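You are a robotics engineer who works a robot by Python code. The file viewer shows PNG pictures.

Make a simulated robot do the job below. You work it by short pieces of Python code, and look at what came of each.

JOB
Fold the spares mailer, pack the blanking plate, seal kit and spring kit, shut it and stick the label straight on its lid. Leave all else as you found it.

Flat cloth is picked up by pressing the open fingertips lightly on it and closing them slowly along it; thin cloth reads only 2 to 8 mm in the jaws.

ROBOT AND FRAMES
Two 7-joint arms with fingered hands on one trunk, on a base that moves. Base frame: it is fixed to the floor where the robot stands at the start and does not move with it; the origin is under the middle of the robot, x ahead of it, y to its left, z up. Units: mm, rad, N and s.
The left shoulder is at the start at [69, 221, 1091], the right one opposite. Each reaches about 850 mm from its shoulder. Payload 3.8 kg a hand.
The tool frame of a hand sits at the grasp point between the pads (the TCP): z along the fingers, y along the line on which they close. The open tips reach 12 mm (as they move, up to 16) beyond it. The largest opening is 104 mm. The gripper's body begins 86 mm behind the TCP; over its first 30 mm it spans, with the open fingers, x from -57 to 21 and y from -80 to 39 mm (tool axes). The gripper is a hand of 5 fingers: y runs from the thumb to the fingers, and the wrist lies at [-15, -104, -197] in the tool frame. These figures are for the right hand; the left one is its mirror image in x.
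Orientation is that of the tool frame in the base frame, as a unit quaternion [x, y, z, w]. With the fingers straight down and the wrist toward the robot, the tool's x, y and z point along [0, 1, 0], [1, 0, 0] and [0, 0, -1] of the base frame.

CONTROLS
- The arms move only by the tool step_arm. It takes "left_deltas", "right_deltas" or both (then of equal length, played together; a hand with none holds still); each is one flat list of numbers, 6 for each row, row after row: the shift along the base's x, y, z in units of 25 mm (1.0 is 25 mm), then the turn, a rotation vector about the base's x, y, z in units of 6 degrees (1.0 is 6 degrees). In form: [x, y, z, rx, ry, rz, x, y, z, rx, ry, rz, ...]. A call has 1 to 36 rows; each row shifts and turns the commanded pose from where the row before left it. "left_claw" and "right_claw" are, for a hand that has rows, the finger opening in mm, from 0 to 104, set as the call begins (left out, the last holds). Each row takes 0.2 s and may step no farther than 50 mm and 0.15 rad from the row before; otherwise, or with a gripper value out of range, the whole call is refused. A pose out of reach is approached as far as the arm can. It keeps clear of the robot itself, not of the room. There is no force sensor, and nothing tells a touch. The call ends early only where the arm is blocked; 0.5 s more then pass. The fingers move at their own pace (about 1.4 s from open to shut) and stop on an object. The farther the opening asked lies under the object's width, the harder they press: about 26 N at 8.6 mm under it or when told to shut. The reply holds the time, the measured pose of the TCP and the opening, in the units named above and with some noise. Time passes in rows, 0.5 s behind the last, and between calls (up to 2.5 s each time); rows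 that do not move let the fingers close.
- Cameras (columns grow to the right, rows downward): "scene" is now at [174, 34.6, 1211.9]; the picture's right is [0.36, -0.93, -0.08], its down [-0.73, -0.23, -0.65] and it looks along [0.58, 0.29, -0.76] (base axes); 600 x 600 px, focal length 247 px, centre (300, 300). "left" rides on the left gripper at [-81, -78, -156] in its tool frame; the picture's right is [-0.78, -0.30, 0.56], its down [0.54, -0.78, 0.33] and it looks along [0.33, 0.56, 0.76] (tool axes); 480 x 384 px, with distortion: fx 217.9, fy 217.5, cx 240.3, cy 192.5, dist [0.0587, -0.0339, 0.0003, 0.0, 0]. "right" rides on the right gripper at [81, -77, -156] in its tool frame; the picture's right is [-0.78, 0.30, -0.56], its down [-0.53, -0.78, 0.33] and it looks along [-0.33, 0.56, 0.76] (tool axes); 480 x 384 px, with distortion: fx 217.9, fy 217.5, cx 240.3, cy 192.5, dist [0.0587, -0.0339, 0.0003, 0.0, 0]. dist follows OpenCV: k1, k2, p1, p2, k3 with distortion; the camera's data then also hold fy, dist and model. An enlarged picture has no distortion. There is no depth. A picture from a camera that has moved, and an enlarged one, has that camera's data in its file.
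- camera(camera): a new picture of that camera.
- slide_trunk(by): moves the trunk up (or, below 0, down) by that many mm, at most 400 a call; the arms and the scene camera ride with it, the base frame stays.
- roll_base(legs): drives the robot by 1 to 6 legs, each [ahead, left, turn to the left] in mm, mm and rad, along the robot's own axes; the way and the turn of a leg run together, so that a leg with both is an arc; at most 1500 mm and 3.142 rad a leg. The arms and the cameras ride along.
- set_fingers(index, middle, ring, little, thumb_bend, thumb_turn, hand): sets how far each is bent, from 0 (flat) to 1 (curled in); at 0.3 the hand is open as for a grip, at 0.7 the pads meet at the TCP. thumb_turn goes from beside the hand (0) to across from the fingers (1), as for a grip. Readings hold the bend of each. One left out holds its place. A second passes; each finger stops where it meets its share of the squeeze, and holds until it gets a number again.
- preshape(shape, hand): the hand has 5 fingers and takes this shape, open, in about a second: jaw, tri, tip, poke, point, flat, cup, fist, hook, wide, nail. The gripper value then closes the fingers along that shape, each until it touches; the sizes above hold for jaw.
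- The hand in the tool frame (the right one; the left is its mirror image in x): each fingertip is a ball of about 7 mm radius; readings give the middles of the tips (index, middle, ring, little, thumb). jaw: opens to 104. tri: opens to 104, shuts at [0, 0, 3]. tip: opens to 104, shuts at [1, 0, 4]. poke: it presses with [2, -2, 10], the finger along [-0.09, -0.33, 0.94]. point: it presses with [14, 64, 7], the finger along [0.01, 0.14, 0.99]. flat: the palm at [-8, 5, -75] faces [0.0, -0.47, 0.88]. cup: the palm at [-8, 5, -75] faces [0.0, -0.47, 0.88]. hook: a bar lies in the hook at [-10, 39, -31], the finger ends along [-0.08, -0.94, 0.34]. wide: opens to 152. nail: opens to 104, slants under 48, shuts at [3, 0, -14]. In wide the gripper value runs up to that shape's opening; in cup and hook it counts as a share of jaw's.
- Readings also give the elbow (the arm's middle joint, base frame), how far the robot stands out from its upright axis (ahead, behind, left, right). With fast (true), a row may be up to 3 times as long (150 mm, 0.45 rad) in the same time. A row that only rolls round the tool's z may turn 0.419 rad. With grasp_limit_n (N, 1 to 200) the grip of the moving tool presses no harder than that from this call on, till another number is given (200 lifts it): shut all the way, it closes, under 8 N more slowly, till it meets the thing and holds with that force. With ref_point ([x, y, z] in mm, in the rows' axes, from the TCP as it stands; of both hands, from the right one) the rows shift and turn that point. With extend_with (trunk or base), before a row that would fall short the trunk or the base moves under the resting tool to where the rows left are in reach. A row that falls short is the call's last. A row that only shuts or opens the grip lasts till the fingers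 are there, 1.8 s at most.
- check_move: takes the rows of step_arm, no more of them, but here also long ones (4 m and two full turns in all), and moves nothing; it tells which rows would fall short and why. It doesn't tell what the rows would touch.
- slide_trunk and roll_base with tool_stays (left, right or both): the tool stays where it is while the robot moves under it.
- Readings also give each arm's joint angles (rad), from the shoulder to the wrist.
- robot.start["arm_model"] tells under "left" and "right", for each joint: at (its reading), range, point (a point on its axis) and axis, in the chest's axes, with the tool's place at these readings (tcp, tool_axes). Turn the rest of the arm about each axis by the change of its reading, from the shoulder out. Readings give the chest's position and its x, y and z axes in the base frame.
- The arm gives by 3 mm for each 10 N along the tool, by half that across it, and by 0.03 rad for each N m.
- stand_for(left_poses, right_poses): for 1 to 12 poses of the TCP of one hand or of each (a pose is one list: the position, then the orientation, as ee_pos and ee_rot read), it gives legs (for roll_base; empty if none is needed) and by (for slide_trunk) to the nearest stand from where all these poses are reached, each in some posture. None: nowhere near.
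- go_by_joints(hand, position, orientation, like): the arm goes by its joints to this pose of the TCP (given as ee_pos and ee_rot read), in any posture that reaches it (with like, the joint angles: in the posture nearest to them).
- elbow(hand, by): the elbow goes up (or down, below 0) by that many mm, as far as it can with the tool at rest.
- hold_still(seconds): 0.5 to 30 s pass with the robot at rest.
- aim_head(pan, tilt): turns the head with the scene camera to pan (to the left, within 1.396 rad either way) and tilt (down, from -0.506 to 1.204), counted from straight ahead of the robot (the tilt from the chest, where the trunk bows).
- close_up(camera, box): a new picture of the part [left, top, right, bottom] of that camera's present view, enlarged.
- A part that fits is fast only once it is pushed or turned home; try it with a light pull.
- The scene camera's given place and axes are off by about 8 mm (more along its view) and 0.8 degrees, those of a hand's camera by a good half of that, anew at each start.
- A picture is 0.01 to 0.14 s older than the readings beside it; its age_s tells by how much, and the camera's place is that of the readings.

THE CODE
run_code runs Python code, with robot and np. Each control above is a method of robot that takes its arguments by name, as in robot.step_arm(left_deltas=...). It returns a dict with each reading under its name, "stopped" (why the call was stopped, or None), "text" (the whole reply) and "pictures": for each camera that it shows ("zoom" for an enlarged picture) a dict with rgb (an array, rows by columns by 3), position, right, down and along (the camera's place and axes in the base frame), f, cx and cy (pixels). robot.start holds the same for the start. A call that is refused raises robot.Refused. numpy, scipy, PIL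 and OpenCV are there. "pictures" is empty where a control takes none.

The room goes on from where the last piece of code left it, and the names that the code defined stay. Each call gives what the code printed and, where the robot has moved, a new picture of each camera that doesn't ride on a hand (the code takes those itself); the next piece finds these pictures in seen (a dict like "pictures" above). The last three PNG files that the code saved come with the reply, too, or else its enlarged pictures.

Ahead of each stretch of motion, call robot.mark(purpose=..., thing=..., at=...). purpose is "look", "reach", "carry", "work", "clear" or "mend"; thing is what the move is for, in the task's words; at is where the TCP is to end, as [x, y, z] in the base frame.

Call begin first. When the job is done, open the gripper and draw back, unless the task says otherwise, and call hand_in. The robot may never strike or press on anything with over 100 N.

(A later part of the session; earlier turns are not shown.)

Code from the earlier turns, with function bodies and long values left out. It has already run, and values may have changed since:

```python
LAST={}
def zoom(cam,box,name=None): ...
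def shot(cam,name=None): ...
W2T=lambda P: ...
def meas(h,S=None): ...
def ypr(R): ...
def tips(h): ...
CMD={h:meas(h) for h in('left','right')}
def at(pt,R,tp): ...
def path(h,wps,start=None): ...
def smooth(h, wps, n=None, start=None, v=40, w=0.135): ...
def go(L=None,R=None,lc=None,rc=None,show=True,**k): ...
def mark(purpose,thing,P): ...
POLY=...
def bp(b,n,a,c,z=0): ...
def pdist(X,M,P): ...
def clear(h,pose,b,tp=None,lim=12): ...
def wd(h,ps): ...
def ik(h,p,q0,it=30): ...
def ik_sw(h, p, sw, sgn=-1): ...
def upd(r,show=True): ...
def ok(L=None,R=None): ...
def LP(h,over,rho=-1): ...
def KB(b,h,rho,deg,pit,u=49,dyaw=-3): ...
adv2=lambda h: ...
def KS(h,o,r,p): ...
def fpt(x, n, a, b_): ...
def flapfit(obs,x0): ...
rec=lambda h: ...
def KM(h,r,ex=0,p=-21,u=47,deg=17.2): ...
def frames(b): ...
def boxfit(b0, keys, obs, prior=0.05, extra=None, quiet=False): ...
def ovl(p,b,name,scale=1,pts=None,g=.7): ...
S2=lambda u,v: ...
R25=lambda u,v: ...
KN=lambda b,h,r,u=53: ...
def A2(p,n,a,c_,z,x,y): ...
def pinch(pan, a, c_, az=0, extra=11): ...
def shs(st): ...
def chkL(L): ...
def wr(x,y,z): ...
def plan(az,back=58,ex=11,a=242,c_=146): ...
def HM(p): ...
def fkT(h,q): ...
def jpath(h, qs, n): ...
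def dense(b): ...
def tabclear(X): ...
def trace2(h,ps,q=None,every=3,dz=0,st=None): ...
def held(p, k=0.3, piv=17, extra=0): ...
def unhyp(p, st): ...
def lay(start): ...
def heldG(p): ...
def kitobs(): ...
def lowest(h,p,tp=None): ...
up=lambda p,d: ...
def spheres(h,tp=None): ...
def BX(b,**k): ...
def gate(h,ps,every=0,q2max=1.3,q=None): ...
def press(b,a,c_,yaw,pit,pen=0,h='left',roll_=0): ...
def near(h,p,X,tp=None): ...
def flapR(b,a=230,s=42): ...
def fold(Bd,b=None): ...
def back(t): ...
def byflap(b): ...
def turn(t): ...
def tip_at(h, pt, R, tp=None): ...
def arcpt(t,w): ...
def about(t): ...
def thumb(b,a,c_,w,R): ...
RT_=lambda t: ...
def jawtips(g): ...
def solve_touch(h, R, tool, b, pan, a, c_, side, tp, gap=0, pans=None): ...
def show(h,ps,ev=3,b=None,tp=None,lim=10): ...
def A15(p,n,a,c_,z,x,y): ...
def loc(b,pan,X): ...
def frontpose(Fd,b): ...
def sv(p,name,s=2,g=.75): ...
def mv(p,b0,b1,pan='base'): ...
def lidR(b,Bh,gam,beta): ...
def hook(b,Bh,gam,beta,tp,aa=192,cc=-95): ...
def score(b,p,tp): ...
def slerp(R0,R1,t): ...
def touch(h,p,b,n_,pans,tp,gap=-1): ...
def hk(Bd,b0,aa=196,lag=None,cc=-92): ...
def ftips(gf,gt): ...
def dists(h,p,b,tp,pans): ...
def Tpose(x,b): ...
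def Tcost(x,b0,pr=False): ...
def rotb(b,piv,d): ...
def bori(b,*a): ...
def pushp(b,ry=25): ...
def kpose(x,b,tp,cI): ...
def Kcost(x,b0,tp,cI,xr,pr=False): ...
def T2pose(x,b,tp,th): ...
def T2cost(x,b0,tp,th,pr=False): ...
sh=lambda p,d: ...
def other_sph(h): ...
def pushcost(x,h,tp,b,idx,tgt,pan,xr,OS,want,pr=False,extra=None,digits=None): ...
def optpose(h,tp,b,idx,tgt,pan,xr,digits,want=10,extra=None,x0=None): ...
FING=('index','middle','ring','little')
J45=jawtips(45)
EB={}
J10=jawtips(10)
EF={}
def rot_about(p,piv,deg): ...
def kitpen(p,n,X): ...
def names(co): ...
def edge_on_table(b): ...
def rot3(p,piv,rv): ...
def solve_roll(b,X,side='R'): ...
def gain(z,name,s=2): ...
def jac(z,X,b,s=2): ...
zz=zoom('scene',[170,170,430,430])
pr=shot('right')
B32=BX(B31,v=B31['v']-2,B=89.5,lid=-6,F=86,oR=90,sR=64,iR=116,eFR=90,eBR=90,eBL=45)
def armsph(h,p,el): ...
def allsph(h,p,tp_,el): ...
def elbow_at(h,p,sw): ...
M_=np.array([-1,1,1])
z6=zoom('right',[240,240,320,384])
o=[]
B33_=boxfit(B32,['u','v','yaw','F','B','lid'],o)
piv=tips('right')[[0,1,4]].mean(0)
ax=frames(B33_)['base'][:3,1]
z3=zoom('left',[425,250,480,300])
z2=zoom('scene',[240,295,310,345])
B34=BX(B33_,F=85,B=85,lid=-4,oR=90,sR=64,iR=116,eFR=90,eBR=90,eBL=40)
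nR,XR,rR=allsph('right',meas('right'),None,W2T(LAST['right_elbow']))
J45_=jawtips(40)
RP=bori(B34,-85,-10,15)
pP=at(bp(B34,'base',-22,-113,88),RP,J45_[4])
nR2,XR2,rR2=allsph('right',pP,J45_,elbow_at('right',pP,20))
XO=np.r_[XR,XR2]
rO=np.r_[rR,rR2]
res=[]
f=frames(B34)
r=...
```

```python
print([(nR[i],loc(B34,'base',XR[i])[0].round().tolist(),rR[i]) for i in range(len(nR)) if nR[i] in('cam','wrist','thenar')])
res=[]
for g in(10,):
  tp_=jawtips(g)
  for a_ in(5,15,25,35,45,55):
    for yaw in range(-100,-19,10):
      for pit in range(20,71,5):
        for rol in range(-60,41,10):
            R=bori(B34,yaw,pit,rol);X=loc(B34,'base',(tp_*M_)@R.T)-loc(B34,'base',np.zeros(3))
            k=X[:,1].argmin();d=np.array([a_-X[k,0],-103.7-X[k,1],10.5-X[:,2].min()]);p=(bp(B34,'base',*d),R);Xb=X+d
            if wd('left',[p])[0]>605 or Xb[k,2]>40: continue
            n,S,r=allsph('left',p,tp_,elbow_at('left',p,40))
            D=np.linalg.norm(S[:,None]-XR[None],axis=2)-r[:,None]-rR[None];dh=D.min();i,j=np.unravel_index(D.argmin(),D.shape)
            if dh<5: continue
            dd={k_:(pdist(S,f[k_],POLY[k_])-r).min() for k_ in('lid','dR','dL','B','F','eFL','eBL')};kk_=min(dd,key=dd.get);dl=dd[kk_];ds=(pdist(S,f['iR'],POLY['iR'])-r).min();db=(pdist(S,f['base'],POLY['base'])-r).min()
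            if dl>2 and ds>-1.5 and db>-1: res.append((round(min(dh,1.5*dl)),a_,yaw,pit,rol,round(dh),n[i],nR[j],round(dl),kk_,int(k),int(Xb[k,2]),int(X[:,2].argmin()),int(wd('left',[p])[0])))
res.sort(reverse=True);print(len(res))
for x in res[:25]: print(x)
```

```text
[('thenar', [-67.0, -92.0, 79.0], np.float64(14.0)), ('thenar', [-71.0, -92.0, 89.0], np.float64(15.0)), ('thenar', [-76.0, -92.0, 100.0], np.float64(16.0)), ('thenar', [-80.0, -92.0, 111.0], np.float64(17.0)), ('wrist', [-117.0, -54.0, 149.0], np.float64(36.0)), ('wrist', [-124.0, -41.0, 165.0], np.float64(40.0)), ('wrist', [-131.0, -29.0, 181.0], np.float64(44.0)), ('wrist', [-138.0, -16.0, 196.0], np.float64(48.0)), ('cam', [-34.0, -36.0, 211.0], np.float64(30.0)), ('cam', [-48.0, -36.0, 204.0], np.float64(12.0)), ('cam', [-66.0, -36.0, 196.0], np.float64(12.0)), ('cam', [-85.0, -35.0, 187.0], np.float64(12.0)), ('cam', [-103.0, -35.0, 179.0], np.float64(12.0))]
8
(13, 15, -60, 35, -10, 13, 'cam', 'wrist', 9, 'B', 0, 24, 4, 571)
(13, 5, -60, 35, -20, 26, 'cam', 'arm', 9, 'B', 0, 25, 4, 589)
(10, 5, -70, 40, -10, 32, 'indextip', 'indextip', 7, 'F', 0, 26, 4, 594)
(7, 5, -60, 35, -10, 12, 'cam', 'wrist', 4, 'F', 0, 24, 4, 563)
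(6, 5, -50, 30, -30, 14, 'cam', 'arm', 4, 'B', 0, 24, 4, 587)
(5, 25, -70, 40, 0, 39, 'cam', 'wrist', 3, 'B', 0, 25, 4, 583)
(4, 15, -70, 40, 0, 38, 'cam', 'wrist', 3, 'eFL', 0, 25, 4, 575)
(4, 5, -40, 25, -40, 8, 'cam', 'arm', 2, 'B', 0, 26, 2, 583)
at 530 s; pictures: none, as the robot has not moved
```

```python
from scipy.optimize import minimize
def gaps(h,p,tp_,b,XO,rO,sw=40,pans=None):
    n,S,r=allsph(h,p,tp_,elbow_at(h,p,sw));f=frames(b);out={}
    for k in(pans or POLY): out[k]=pdist(S,f[k],POLY[k])-r
    out['table']=np.where(S[:,0]>-113,S[:,2],np.hypot(S[:,0]+113,np.maximum(S[:,2],0)))-r
    if XO is not None: out['other']=(np.linalg.norm(S[:,None]-XO[None],axis=2)-r[:,None]-rO[None]).min(1)
    return n,out
def rep(n,out,lim=12): return {k:(n[d.argmin()],round(float(d.min()),1)) for k,d in out.items() if d.min()<lim}
def doorpose(x,b=B34,tp_=J10):
    R=bori(b,*x[1:4]);X=loc(b,'base',(tp_*M_)@R.T)-loc(b,'base',np.zeros(3));k=X[:,1].argmin()
    return (bp(b,'base',x[0]-X[k,0],-103.7-X[k,1],10.5-X[:,2].min()),R)
def dc(x):
    p=doorpose(x);n,g=gaps('left',p,J10,B34,XR,rR)
    c_=sum(max(0,14-g[k].min())**2 for k in('lid','dR','dL','B','F','eFL','eBL'))+max(0,26-g['other'].min())**2*.5+max(0,-.5-g['iR'].min())**2*10+max(0,wd('left',[p])[0]-590)**2*.1
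    return c_+np.sum(((x[1:]-[-65,36,-10])*.05)**2)
s=minimize(dc,[10,-66,37,-10],method='Nelder-Mead',options=dict(xatol=.3,fatol=.1,initial_simplex=np.array([10,-66,37,-10])+np.r_[np.zeros((1,4)),np.eye(4)*4]))
pD=doorpose(s.x);print(s.x.round(1),rep(*gaps('left',pD,J10,B34,XR,rR),30),loc(B34,'base',(J10*M_)@pD[1].T+pD[0]).round(),wd('left',[pD]))
print(rep(*gaps('left',pD,J10,B34,XR2,rR2),60).get('other'))
print(ik_sw('left',pD,40,-1)[0].round(2),ik_sw('left',pD,40,1)[0].round(2))
```

```text
[  2.4 -65.5  36.8 -14.9] {'base': ('thumbtip', 1.8), 'F': ('arm', 14.7), 'B': ('little', 14.0), 'lid': ('little', 14.0), 'eFL': ('arm', 14.3), 'eBR': ('index', 2.2), 'eFR': ('indextip', 6.6), 'oR': ('index', 5.3), 'sR': ('index', 7.6), 'iR': ('index', -0.5), 'table': ('thumbtip', 4.3), 'other': ('indextip', 29.9)} [[   2. -104.   26.]
 [  18.  -99.   22.]
 [  34.  -93.   23.]
 [  49.  -82.   30.]
 [  -0.  -83.   11.]] [590.]
('index', 21.1)
[ 0.7  0.  -0.8  0.8  1.9 -0.7 -1.4] [ 0.7  0.  -0.8  0.8 -1.2  0.7  1.8]
at 530 s; pictures: none, as the robot has not moved
```

```python
print(type(EB),type(EF))
def showk(K_):
    for k,v in (K_.items() if isinstance(K_,dict) else enumerate(K_)):
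        try:
            p=v[0] if isinstance(v[0],tuple) else v
            print(k,p[0].round(),ypr(p[1]),[np.round(x) for x in v[1:] if isinstance(x,np.ndarray) and x.ndim==1] if isinstance(v[0],tuple) else '')
        except Exception as e: print(k,e)
showk(EB);showk(EF)
tl=np.array(LAST['left_fingertips']);print(tl.round(),loc(B33_,'base',tips('left')).round(),LAST['left_bend'])
print(rep(*gaps('left',meas('left'),tl*M_,BX(B33_,eBL=42),XR,rR),15))
```

```text
<class 'dict'> <class 'dict'>
0 [ -12. -165.   34.] [ 3.2 12.  45. ] [array([ 0., 12., 45.])]
25 [ -32. -166.   33.] [ 3.2 12.  42. ] [array([ 0., 12., 42.])]
50 [ -50. -160.   33.] [ 8.2 12.  40. ] [array([ 5., 12., 40.])]
75 [ -61. -147.   34.] [13.2 12.  38. ] [array([10., 12., 38.])]
100 [ -61. -130.   39.] [18.2 12.  36. ] [array([15., 12., 36.])]
120 [ -54. -114.   42.] [19.7 11.9 36.8] [array([16., 12., 37.])]
135 [ -48. -101.   42.] [15.8 14.5 34.6] [array([13., 15., 35.])]
-6 [-191. -172.   21.] [ 2.3 36.  20. ] []
20 [-151. -175.   28.] [ 8.3 33.  22. ] []
50 [-127. -165.   29.] [16.3 29.  24. ] []
80 [-113. -145.   32.] [28.3 24.  26. ] []
105 [-114. -125.   39.] [38.3 20.  26. ] []
125 [-121. -110.   42.] [46.3 17.  26. ] []
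143 [-131.  -98.   41.] [52.3 15.  26. ] []
[[ -6.  13.   5.]
 [ 11.   8.   5.]
 [ 30.  35.   2.]
 [ 35. -15. -25.]
 [ -9. -61.  -1.]] [[ 85. 106.  39.]
 [ 84. 117.  24.]
 [111. 137.  23.]
 [ 56. 149.  13.]
 [ 16.  94.  13.]] [0.65, 0.69, 0.48, 0.81, 0.38, 0.96]
{'base': ('thumbtip', 3.9), 'B': ('middletip', -0.8), 'dL': ('index', 5.3), 'eBL': ('middletip', -0.8), 'eFL': ('wrist', 9.2), 'oL': ('littletip', 4.8), 'table': ('thumbtip', 6.5)}
at 530 s; pictures: none, as the robot has not moved
```

```python
def bpose(b,P,a): return (bp(b,'base',*P),bori(b,*a))
def ear_angle(h,p,tp_,b,key,lo=0,hi=150):
    n,S,r=spheres(h,tp_);S=S@p[1].T+p[0];m=np.array([k.startswith(FING) for k in n]);best=None
    for e in np.arange(hi,lo,-1.):
        f=frames(BX(b,**{key:e}))[key]
        if (pdist(S[m],f,POLY[key])-r[m]).min()<-.5: return e+1
    return None
b=B34
WP=[((72,132,36),(10,20,-48)),((30,162,35),(-2,13,-42)),((8,149,35),(-10,12,-38)),((8,131,39),(-15,12,-36)),((15,114,42),(-16,12,-37)),((21,100,43),(-14,15,-35))]
WL=[bpose(b,*w) for w in WP]
ls1=smooth('left',WL,v=20,w=.12)
for i,p in enumerate(ls1):
    e=ear_angle('left',p,J45,b,'eBL');n,g=gaps('left',p,J45,BX(b,eBL=e or 25),XR,rR)
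    th=min(d for k,d in zip(n,g['eBL']) if not k.startswith(FING))
    print(i,loc(b,'base',p[0])[0].round(),e,round(th),{k:v for k,v in rep(n,g,10).items() if k!='eBL'})
WP2=[((-4,72,62),(-22,20,-31)),((-14,5,62),(-46,30,-22)),((-2,-62,36),(-62,36,-16))]
pD0=(pD[0]+frames(b)['base'][:3,1]*12+[0,0,5],pD[1])
ls2=smooth('left',[bpose(b,*w) for w in WP2]+[pD0],start=ls1[-1],v=34,w=.13)
for i,p in enumerate(ls2):
    t_=jawtips(max(10,45-15*(i+1)));e=ear_angle('left',p,t_,b,'eBL');n,g=gaps('left',p,t_,BX(b,eBL=max(e or 75,75)),XR,rR)
    print(i,loc(b,'base',p[0])[0].round(),e,rep(n,g,18))
q,bad=gate('left',ls1+ls2+[pD],3);print(loc(b,'base',pD[0]))
```

```text
0 [ 72. 128.  35.] None 18 {}
1 [ 67. 142.  36.] None 18 {}
2 [ 49. 156.  35.] 19.0 34 {}
3 [ 29. 162.  35.] 41.0 24 {}
4 [ 10. 153.  35.] 68.0 26 {}
5 [  8. 136.  38.] 92.0 31 {}
6 [ 13. 118.  42.] 118.0 44 {}
7 [ 21. 100.  43.] 146.0 56 {'B': ('ring', 2.4), 'lid': ('middle', 8.8), 'dL': ('ring', 4.9)}
0 [-0. 80. 60.] 132.0 {'eBL': ('middle', -0.2)}
1 [-7. 60. 62.] 136.0 {'eBL': ('ring', 0.0)}
2 [-10.  43.  62.] 138.0 {'eBL': ('little', -0.3)}
3 [-13.  25.  62.] None {}
4 [-14.   4.  62.] None {}
5 [-11. -24.  55.] None {}
6 [ -4. -53.  40.] None {}
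7 [  4. -79.  26.] None {'base': ('thumbtip', 6.8), 'B': ('little', 14.6), 'lid': ('little', 14.6), 'eBL': ('arm', 9.7), 'eBR': ('index', 14.1), 'eFR': ('indextip', 17.3), 'oR': ('index', 17.3), 'sR': ('index', 16.7), 'iR': ('index', 11.5), 'table': ('thumbtip', 9.3)}
   0 [ 31.  46. -59. 147.  35. -18. 101.] elbow [-472.  366.  164.] wd [499.]
   3 [  59.   85. -103.  161.   78.  -21.   99.] elbow [-444.  455.  245.] wd [473.]
   6 [  97.   84. -146.  159.  116.  -18.   71.] elbow [-393.  451.  291.] wd [477.]
   9 [  84.   76. -130.  168.   79.  -22.   76.] elbow [-397.  434.  263.] wd [459.]
   12 [ 131.   59. -191.  151.  100.   17.   65.] elbow [-326.  392.  331.] wd [493.]
   15 [ 133.   13. -220.   91.   83.   62.   91.] elbow [-293.  265.  319.] wd [584.]
   16 [ 130.    8. -221.   85.   83.   62.   93.] elbow [-295.  252.  313.] wd [590.]
left end q [ 130.    8. -221.   85.   83.   62.   93.] bad []
[[  4.1 -90.9  20.5]]
at 530 s; pictures: none, as the robot has not moved
```

```python
WP[-1]=((19,103,43),(-14,15,-35));WL=[bpose(b,*w) for w in WP]
errL=np.array([2,-1.5,3.]);WLc=[(p[0]-errL,p[1]) for p in WL]
ls0=[up(CMD['left'],9)]*2
ls1=ls0+smooth('left',WLc,start=ls0[-1],v=17,w=.11)
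ps=[up(CMD['right'],-4)]
ok(ls1,ps)
mark('work','back-left ear of the mailer: fold it in',WL[-1][0])
go(ls1,ps,lc=45,rc=0,grasp_limit_n=200)
zz=zoom('scene',[170,170,430,430]);pl=shot('left');pr=shot('right')
ovl(zz,BX(B34,eBL=138),'a.png',2,tips('left'));sv(pl,'b.png',2);ovl(pr,B34,'c.png',2);print(LAST['left_bend'],LAST['right_bend'],loc(B34,'base',tips('left')).round())
```

```text
check 11 rows: every row is in reach
left fingertips at the last pose, as now bent (base frame): [[598.0, 14.0, 897.0], [595.0, 28.0, 887.0], [620.0, 50.0, 886.0], [565.0, 61.0, 892.0], [526.0, 5.0, 884.0]]
right fingertips at the last pose, as now bent (base frame): [[620.0, -212.0, 861.0], [605.0, -218.0, 856.0], [590.0, -225.0, 851.0], [572.0, -222.0, 861.0], [608.0, -197.0, 860.0]]
t 532.8 stopped None
  left [-56.7  80.2  43.8] [-11.   15.5 -34.9] err [ 1.7 -0.9  2.4] grip 45.5 elbow [-411.  438.  251.] q [  74   78 -118  163   80  -28   87]
  right [-106.2 -146.2   19.6] [-87.8  -0.8  24.7] err [ 2.4 -1.7  2. ] grip 0.9 elbow [-468. -238.  142.] q [  30   22  -62  173  -43 -182  214]
[0.54, 0.53, 0.53, 0.54, 0.52, 1.0] [0.68, 0.7, 0.7, 0.72, 0.67, 1.0] [[ 43.  90.  51.]
 [ 50. 103.  41.]
 [ 56. 117.  36.]
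 [ 60. 135.  38.]
 [-10. 109.  31.]]
at 533 s; pictures: scene, a.png, b.png, c.png
```

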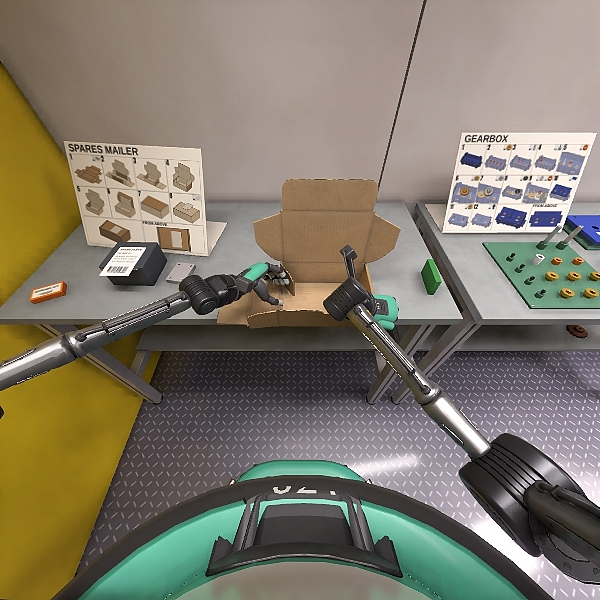

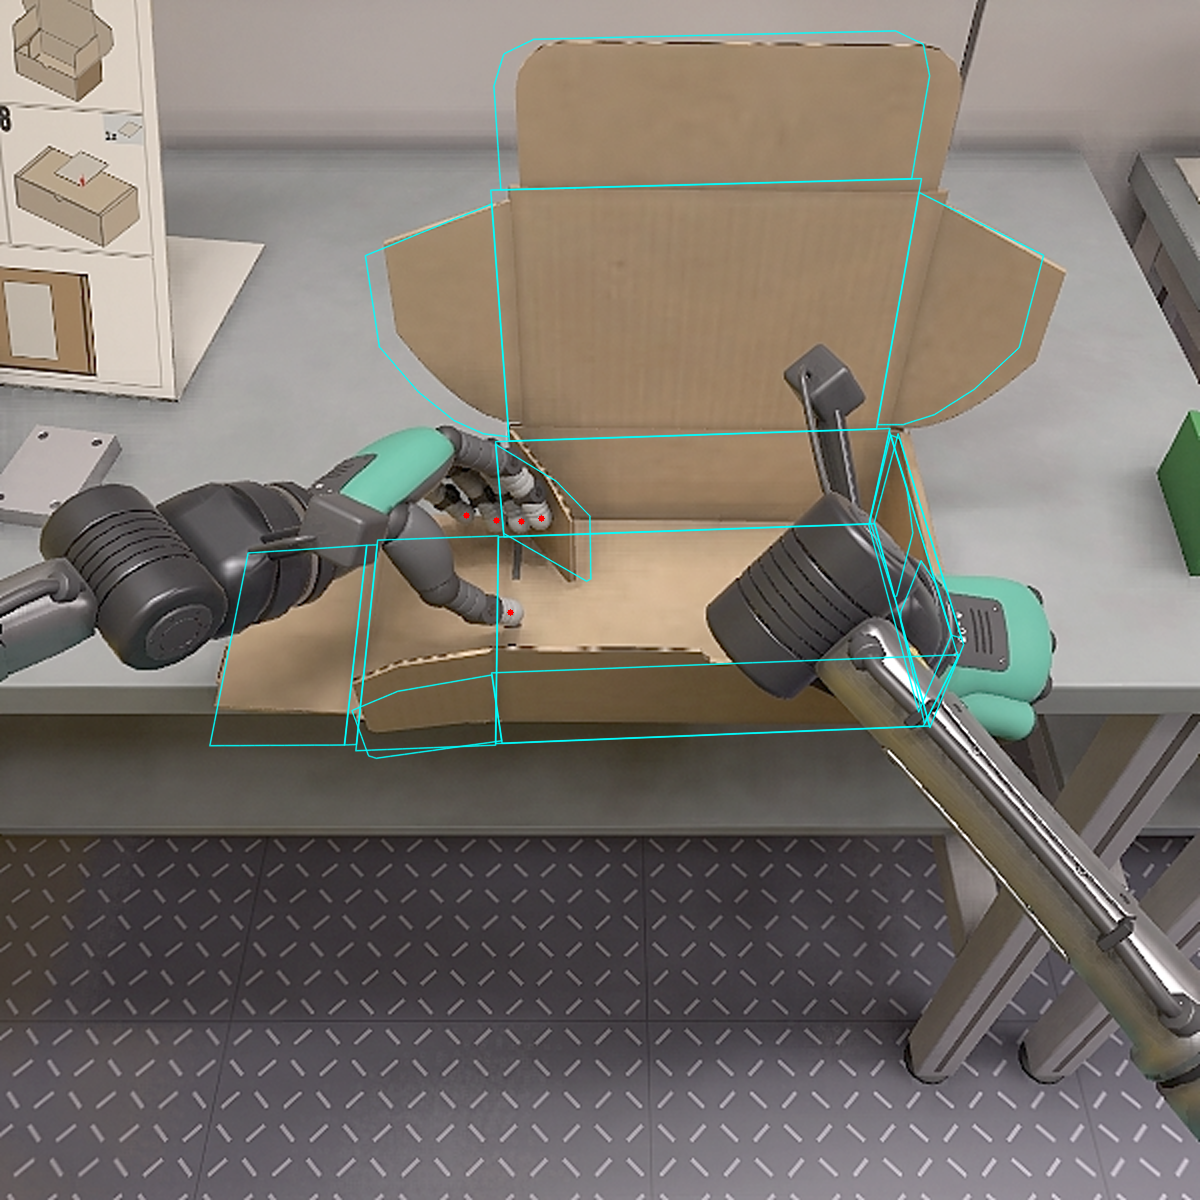

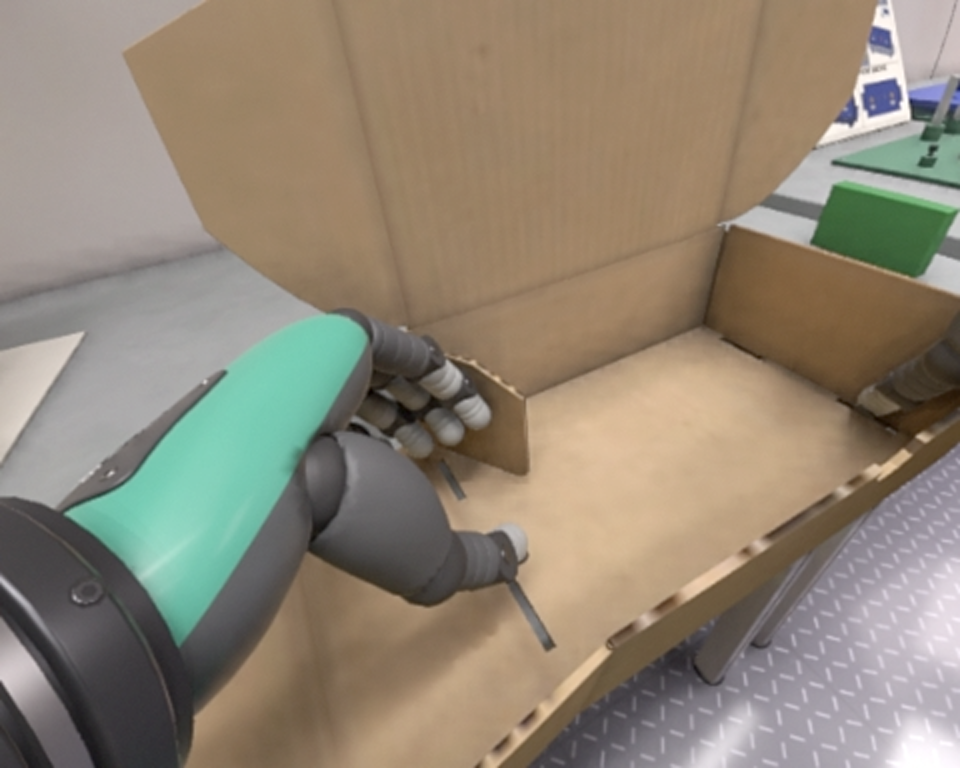

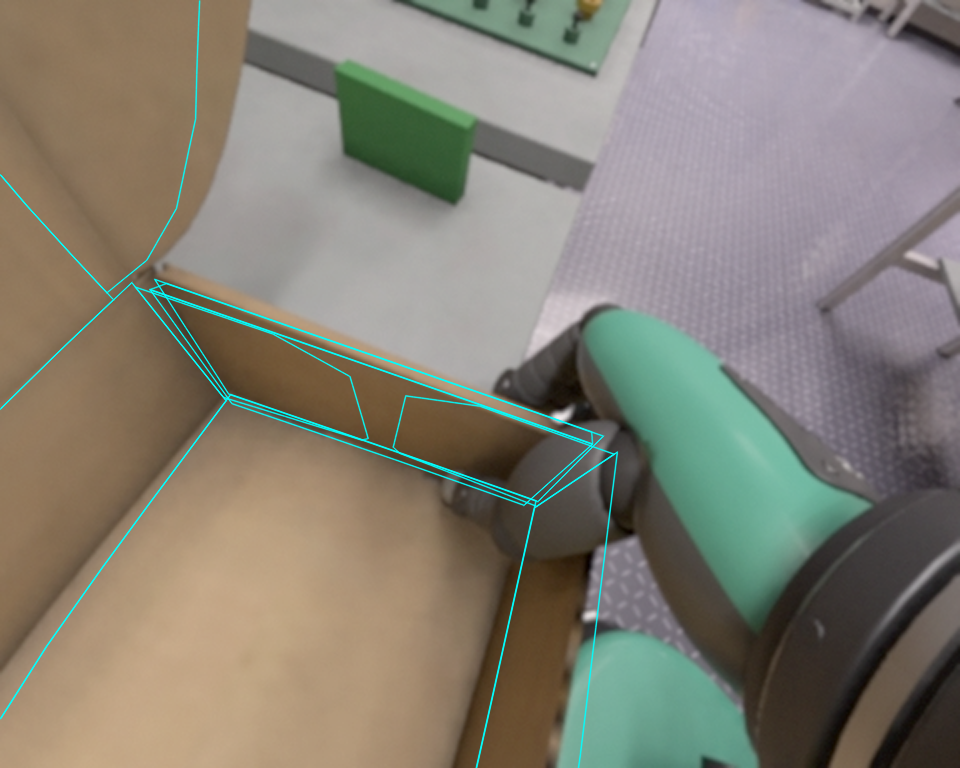

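```python
o=[]
A2(zz,'lid',299,107.5,0,511,185);A2(zz,'lid',299,-107.5,0,948,190);A2(zz,'dR',268,-173.5,0,1065,272);A2(zz,'dL',268,173.5,0,385,242)
A2(zz,'F',-151,115.5,0,497,648);A2(zz,'F',-76,115.5,-1.3,500,720);A2(zz,'B',151,115.5,0,513,428);A2(zz,'B',151,-116,0,897,430);A2(zz,'F',-76,-60,-1.3,820,724)
A2(pl,'base',75,-111,1.3,703,326);A2(pl,'B',151,-115.5,0,722,227);A2(pl,'F',-151,115.5,0,610,642);A2(pl,'base',-40,112,1.3,531,615);A2(pl,'dL',268,173.5,0,124,52);A2(pl,'dL',216,173.5,0,204,229);A2(pl,'eBL',133,186.5,0,526,398)
A2(pr,'B',151,-116,0,158,265);A2(pr,'base',75,-111,1.3,228,392)
B35=boxfit(BX(B34,eBL=125),['u','v','w','roll','tilt','yaw','F','B','lid','eBL','dL','dR'],o)
print(loc(B35,'base',tips('right')).round(1),[bp(B35,'base',a_,c__).round(1) for a_ in(-76,76) for c__ in(-119,119)])
z3=zoom('left',[350,155,400,195]);gain(z3,'b.png');ovl(zz,B35,'a.png',2);z5=zoom('left',[345,100,385,132]);sv(z5,'c.png',1.5,.6)
```

```text
{'u': -63.6, 'v': -26.8, 'w': 2.9, 'roll': 0.6, 'tilt': -0.2, 'yaw': -0.1, 'F': 85.4, 'B': 87.7, 'lid': -2.8, 'eBL': 122.6, 'dL': 0.9, 'dR': 21.2}
res [0.4 0.5 1.3 0.9 3.1 2.  2.2 3.9 1.3 2.  2.7 1.2 2.1 0.7 0.8 0.9 1.7 1.8]
[[ -33.7 -124.7   16.2]
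 [ -49.4 -126.6   11.7]
 [ -66.4 -126.4    6.9]
 [ -86.2 -122.6   11.4]
 [ -40.2 -107.5   16.9]] [array([-139.7, -145.7,    1.1]), array([-139.5,   92.3,    3.6]), array([  12.3, -145.8,    1.7]), array([12.5, 92.1,  4.2])]
at 533 s; pictures: b.png, a.png, c.png
```

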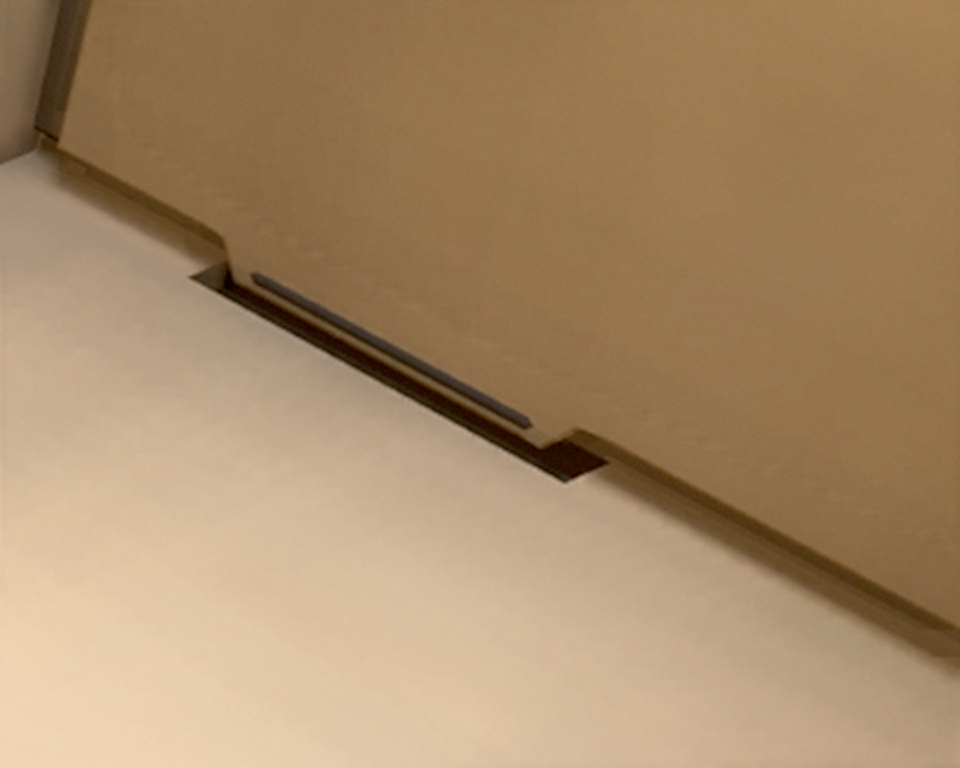

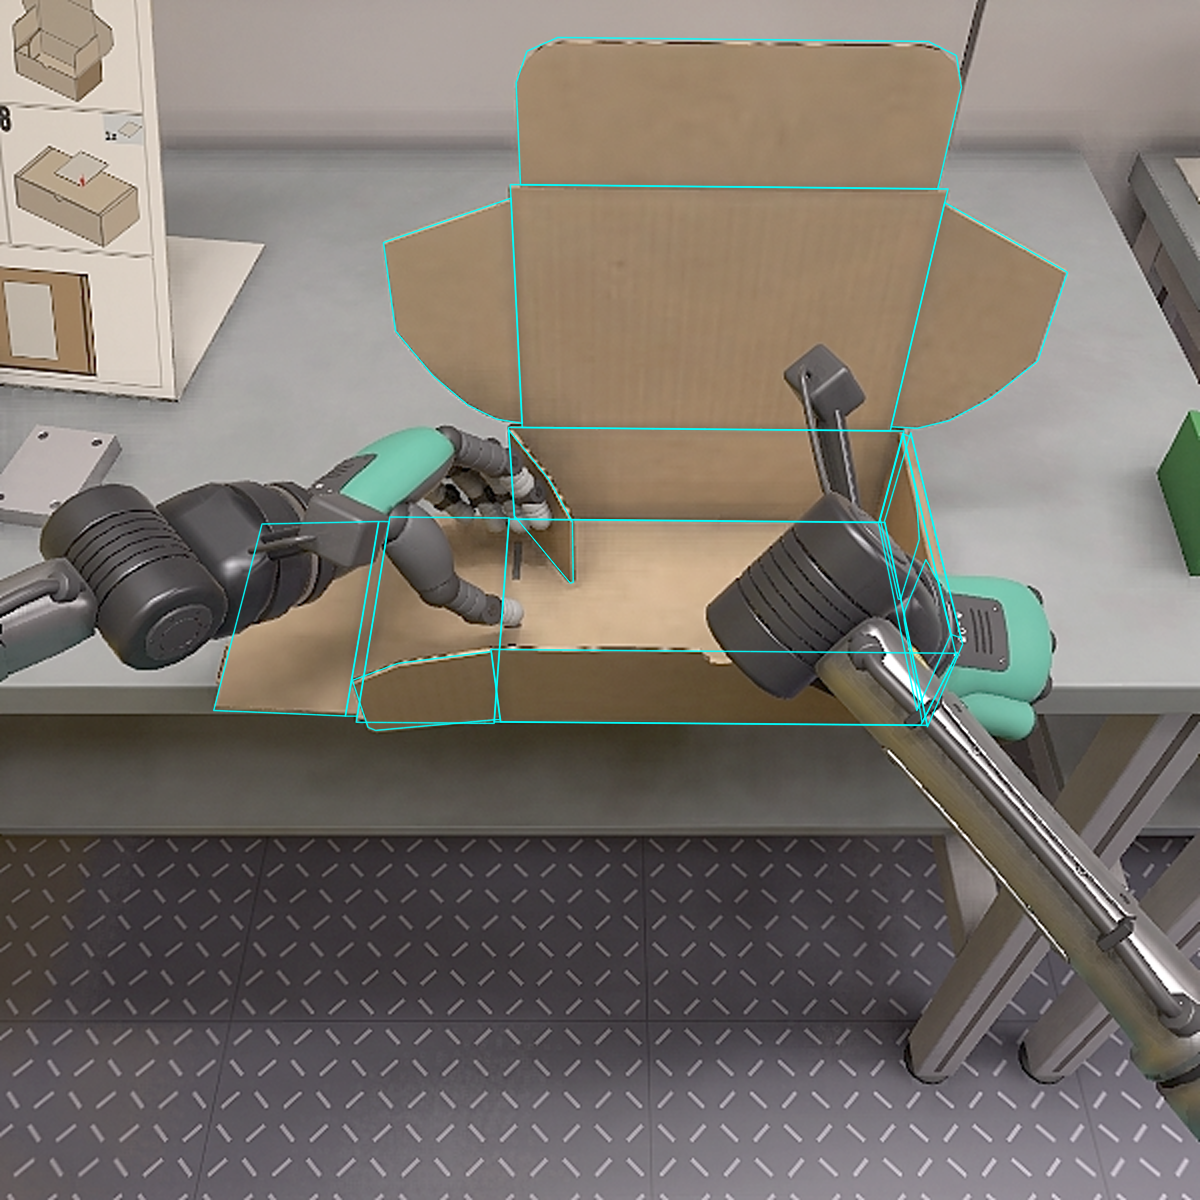

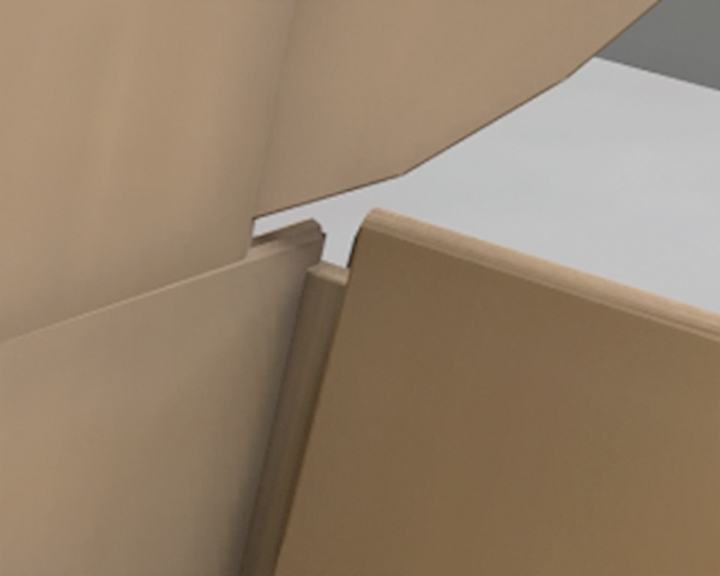

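```python
B36=BX(B35,w=1.5,roll=0,tilt=0,v=B35['v']+.5);b=B36
nR,XR,rR=allsph('right',meas('right'),None,W2T(LAST['right_elbow']))
xD=s.x.copy();pD=doorpose(xD,b);print(rep(*gaps('left',pD,J10,BX(b,eBL=75),XR,rR,sw=65),30),wd('left',[pD]))
errL=meas('left')[0]-CMD['left'][0]
w1=bpose(b,(19,101,43),(-14,15,-35))
ls1=path('left',[(w1[0]-errL,w1[1],2)])
pD0=(pD[0]+frames(b)['base'][:3,1]*12+[0,0,6],pD[1])
ls2=smooth('left',[(p[0]-errL,p[1]) for p in [bpose(b,*w) for w in WP2]+[pD0]],start=ls1[-1],v=30,w=.12)
for i,p in enumerate(ls1+ls2):
    p=(p[0]+errL,p[1]);t_=J45 if i<2 else jawtips(max(10,45-15*(i-1)));e=ear_angle('left',p,t_,b,'eBL');n,g=gaps('left',p,t_,BX(b,eBL=max(e or 75,75)),XR,rR,sw=65)
    print(i,loc(b,'base',p[0])[0].round(),e,rep(n,g,14))
gate('left',ls1+ls2,0);ok(ls1+ls2)
```

```text
{'base': ('thumbtip', 1.8), 'F': ('cam', 17.2), 'B': ('little', 10.6), 'lid': ('little', 10.6), 'eBL': ('arm', 9.5), 'eFL': ('arm', 18.5), 'eBR': ('index', 1.9), 'eFR': ('indextip', 6.5), 'oR': ('index', 5.3), 'sR': ('index', 7.6), 'iR': ('index', -0.5), 'table': ('thumbtip', 4.5), 'other': ('indextip', 28.8)} [598.]
0 [ 13. 104.  43.] 135.0 {'B': ('ring', 10.3), 'dL': ('ring', 11.0), 'eBL': ('index', 0.0)}
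1 [ 19. 101.  43.] 146.0 {'B': ('ring', 2.8), 'lid': ('middle', 7.9), 'dL': ('ring', 4.3), 'eBL': ('index', -0.5)}
2 [-0. 80. 60.] 134.0 {'eBL': ('middle', 0.2)}
3 [-7. 60. 62.] 137.0 {'eBL': ('ring', -0.1)}
4 [-11.  42.  62.] 139.0 {'eBL': ('little', -0.3)}
5 [-13.  24.  62.] None {}
6 [-14.   2.  62.] None {}
7 [-11. -25.  54.] None {}
8 [ -4. -53.  40.] None {}
9 [  4. -79.  27.] None {'base': ('thumbtip', 7.8), 'B': ('little', 11.2), 'lid': ('little', 11.0), 'eBL': ('arm', 11.8), 'eBR': ('index', 13.9), 'iR': ('index', 11.5), 'table': ('thumbtip', 10.5)}
left end q [ 136.    6. -233.   83.   89.   72.   95.] bad []
check 10 rows: every row is in reach
left fingertips at the last pose, as now bent (base frame): [[655.0, -178.0, 894.0], [669.0, -169.0, 891.0], [682.0, -158.0, 891.0], [690.0, -144.0, 898.0], [627.0, -139.0, 857.0]]
at 533 s; pictures: scene
```

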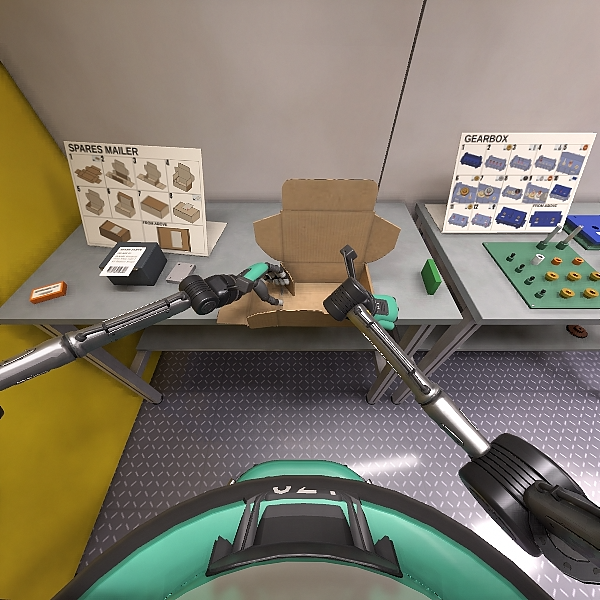

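```python
w1=bpose(b,(18,102,43),(-14,15,-35));ls1=path('left',[(w1[0]-errL,w1[1],2)])
go(ls1,None,show=False)
mark('reach','right inner wall of the mailer: hold it out',pD[0])
ls2=smooth('left',[(p[0]-errL,p[1]) for p in [bpose(b,*w) for w in WP2]+[pD0]],v=26,w=.11)
go(ls2,None,lc=10)
zz=zoom('scene',[170,170,430,430]);pl=shot('left');pr=shot('right')
ovl(zz,BX(b,eBL=75),'a.png',2,tips('left'));ovl(pl,b,'b.png',2);ovl(pr,b,'c.png',2,tips('left'));print(LAST['left_bend'],loc(b,'base',tips('left')).round(1),loc(b,'base',tips('right')).round(1))
```

```text
t 536.6 stopped None
  left [ -59.5 -107.    29.2] [-65.9  37.3 -14.6] err [ 1.8 -2.7  3.6] grip 9.8 elbow [-290.  255.  312.] q [ 131   10 -217   82   70   68  101]
  right [-105.7 -146.1   19.4] [-87.7  -0.9  24.8] err [ 2.8 -1.7  1.7] grip 1.2 elbow [-468. -235.  144.] q [  30   22  -62  173  -43 -181  215]
[0.66, 0.66, 0.66, 0.66, 0.66, 1.0] [[  3.3 -93.1  33.4]
 [ 18.9 -88.8  29.5]
 [ 35.  -82.7  29.9]
 [ 48.8 -72.6  36.4]
 [ -0.  -73.4  17.4]] [[ -34.2 -125.6   16.4]
 [ -50.1 -126.3   10.6]
 [ -66.3 -126.2    8. ]
 [ -85.8 -123.1   10.7]
 [ -40.1 -107.8   15.3]]
at 537 s; pictures: scene, a.png, b.png, c.png
```

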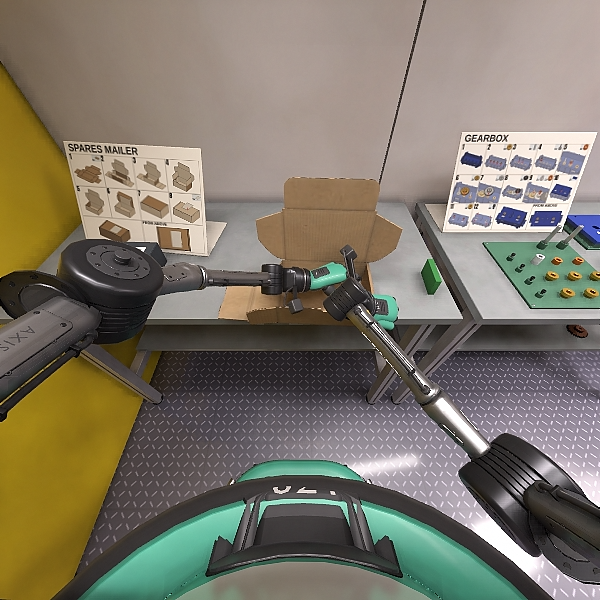

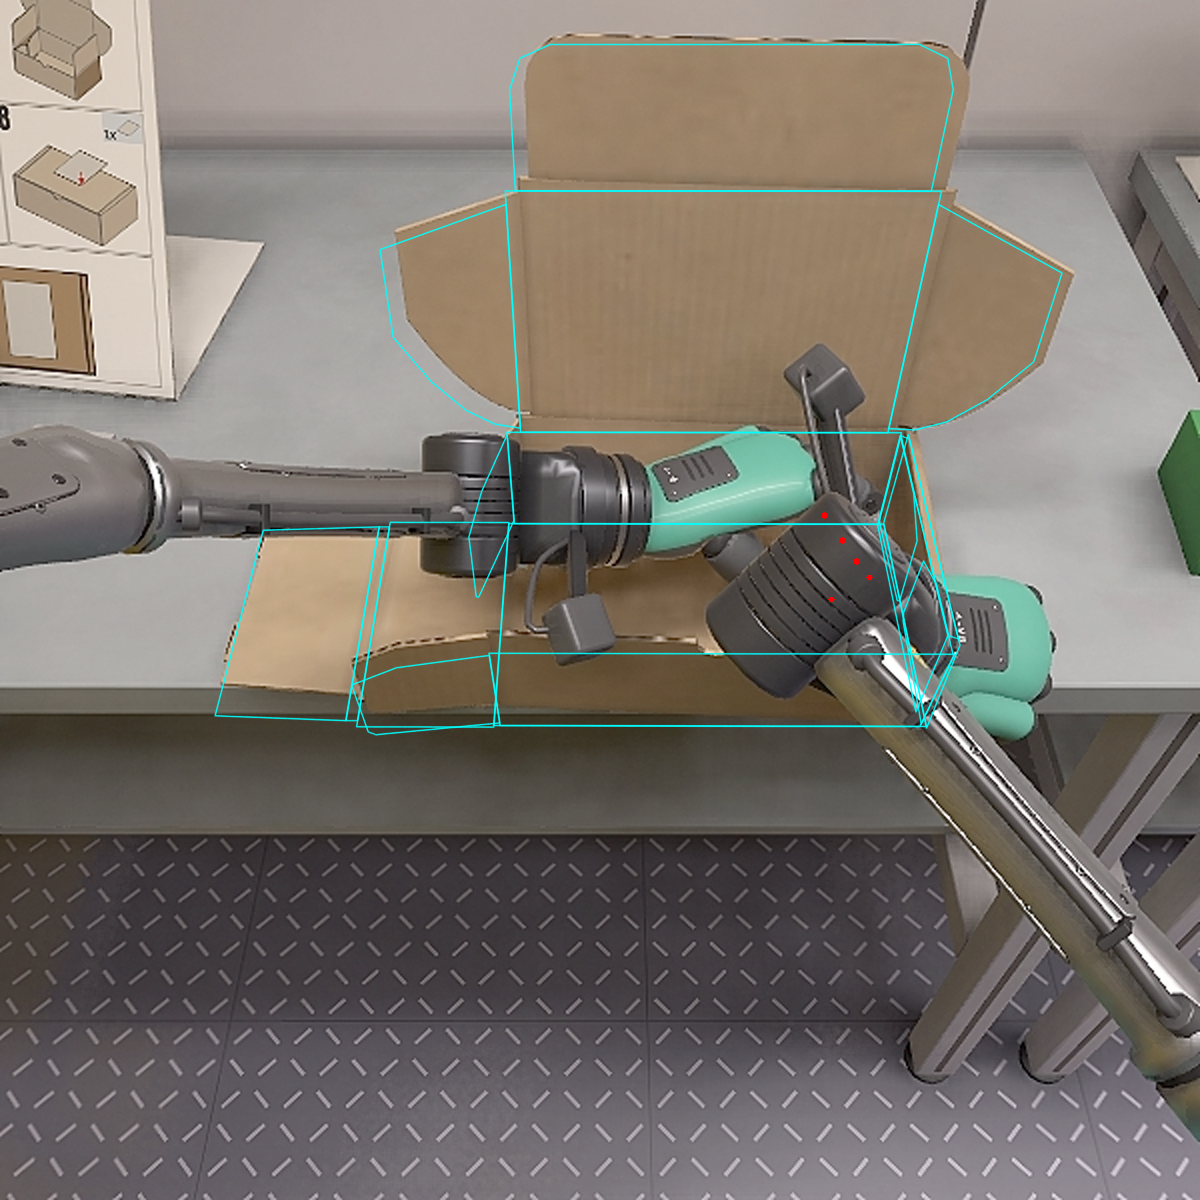

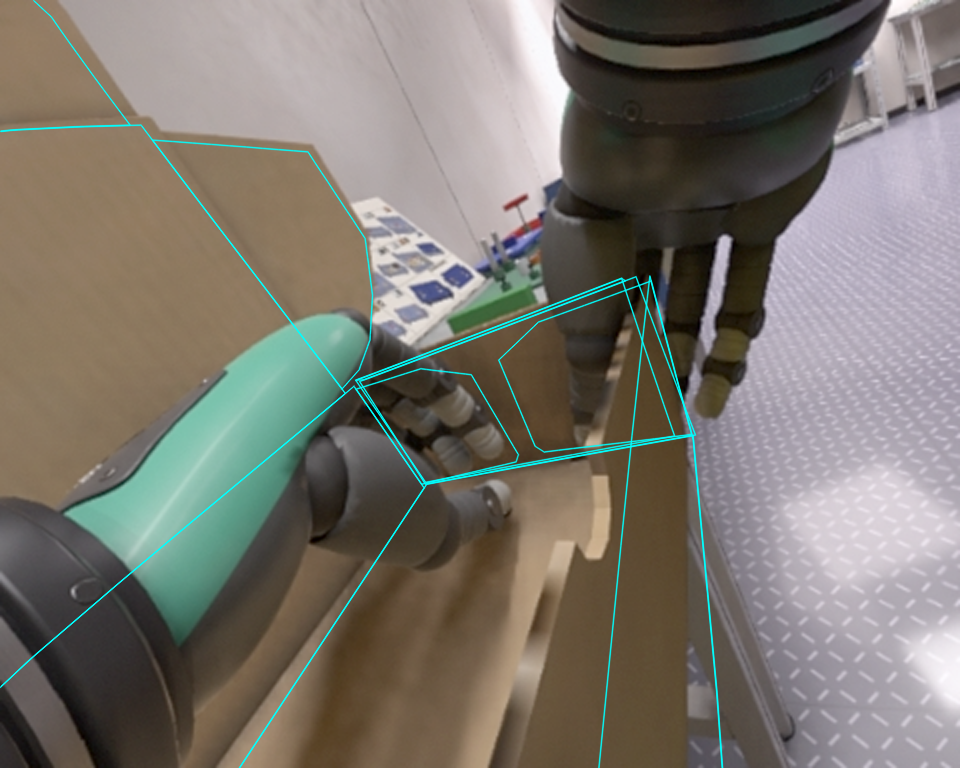

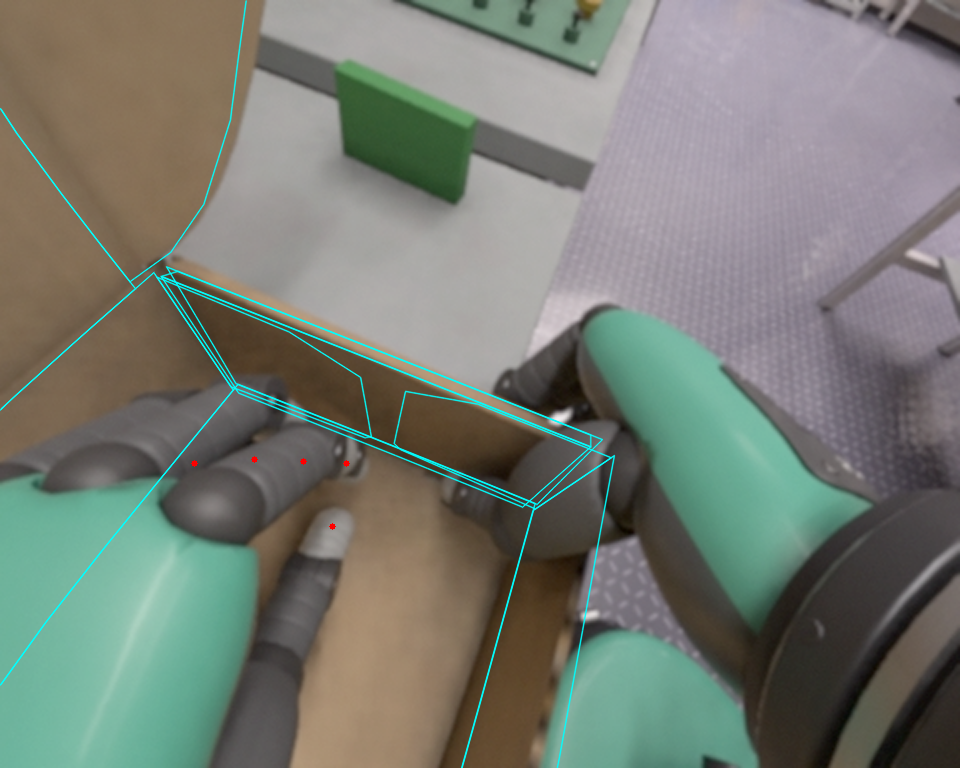

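```python
zz=zoom('scene',[170,170,430,430]);pl=shot('left');pr=shot('right')
sv(zz,'a.png',2);sv(pl,'b.png',2);sv(pr,'c.png',2)
print(meas('left')[0],meas('right')[0]);print(tips('left').round(1));print(tips('right').round(1))
```

```text
[ -59.5 -107.    29.2] [-105.7 -146.1   19.4]
[[ -60.4 -119.4   34.9]
 [ -44.8 -115.1   31. ]
 [ -28.7 -109.    31.4]
 [ -14.9  -98.9   37.9]
 [ -63.7  -99.7   18.9]]
[[ -97.9 -151.9   17.9]
 [-113.9 -152.5   12.1]
 [-130.1 -152.4    9.5]
 [-149.5 -149.3   12.2]
 [-103.8 -134.1   16.8]]
at 537 s; pictures: a.png, b.png, c.png
```

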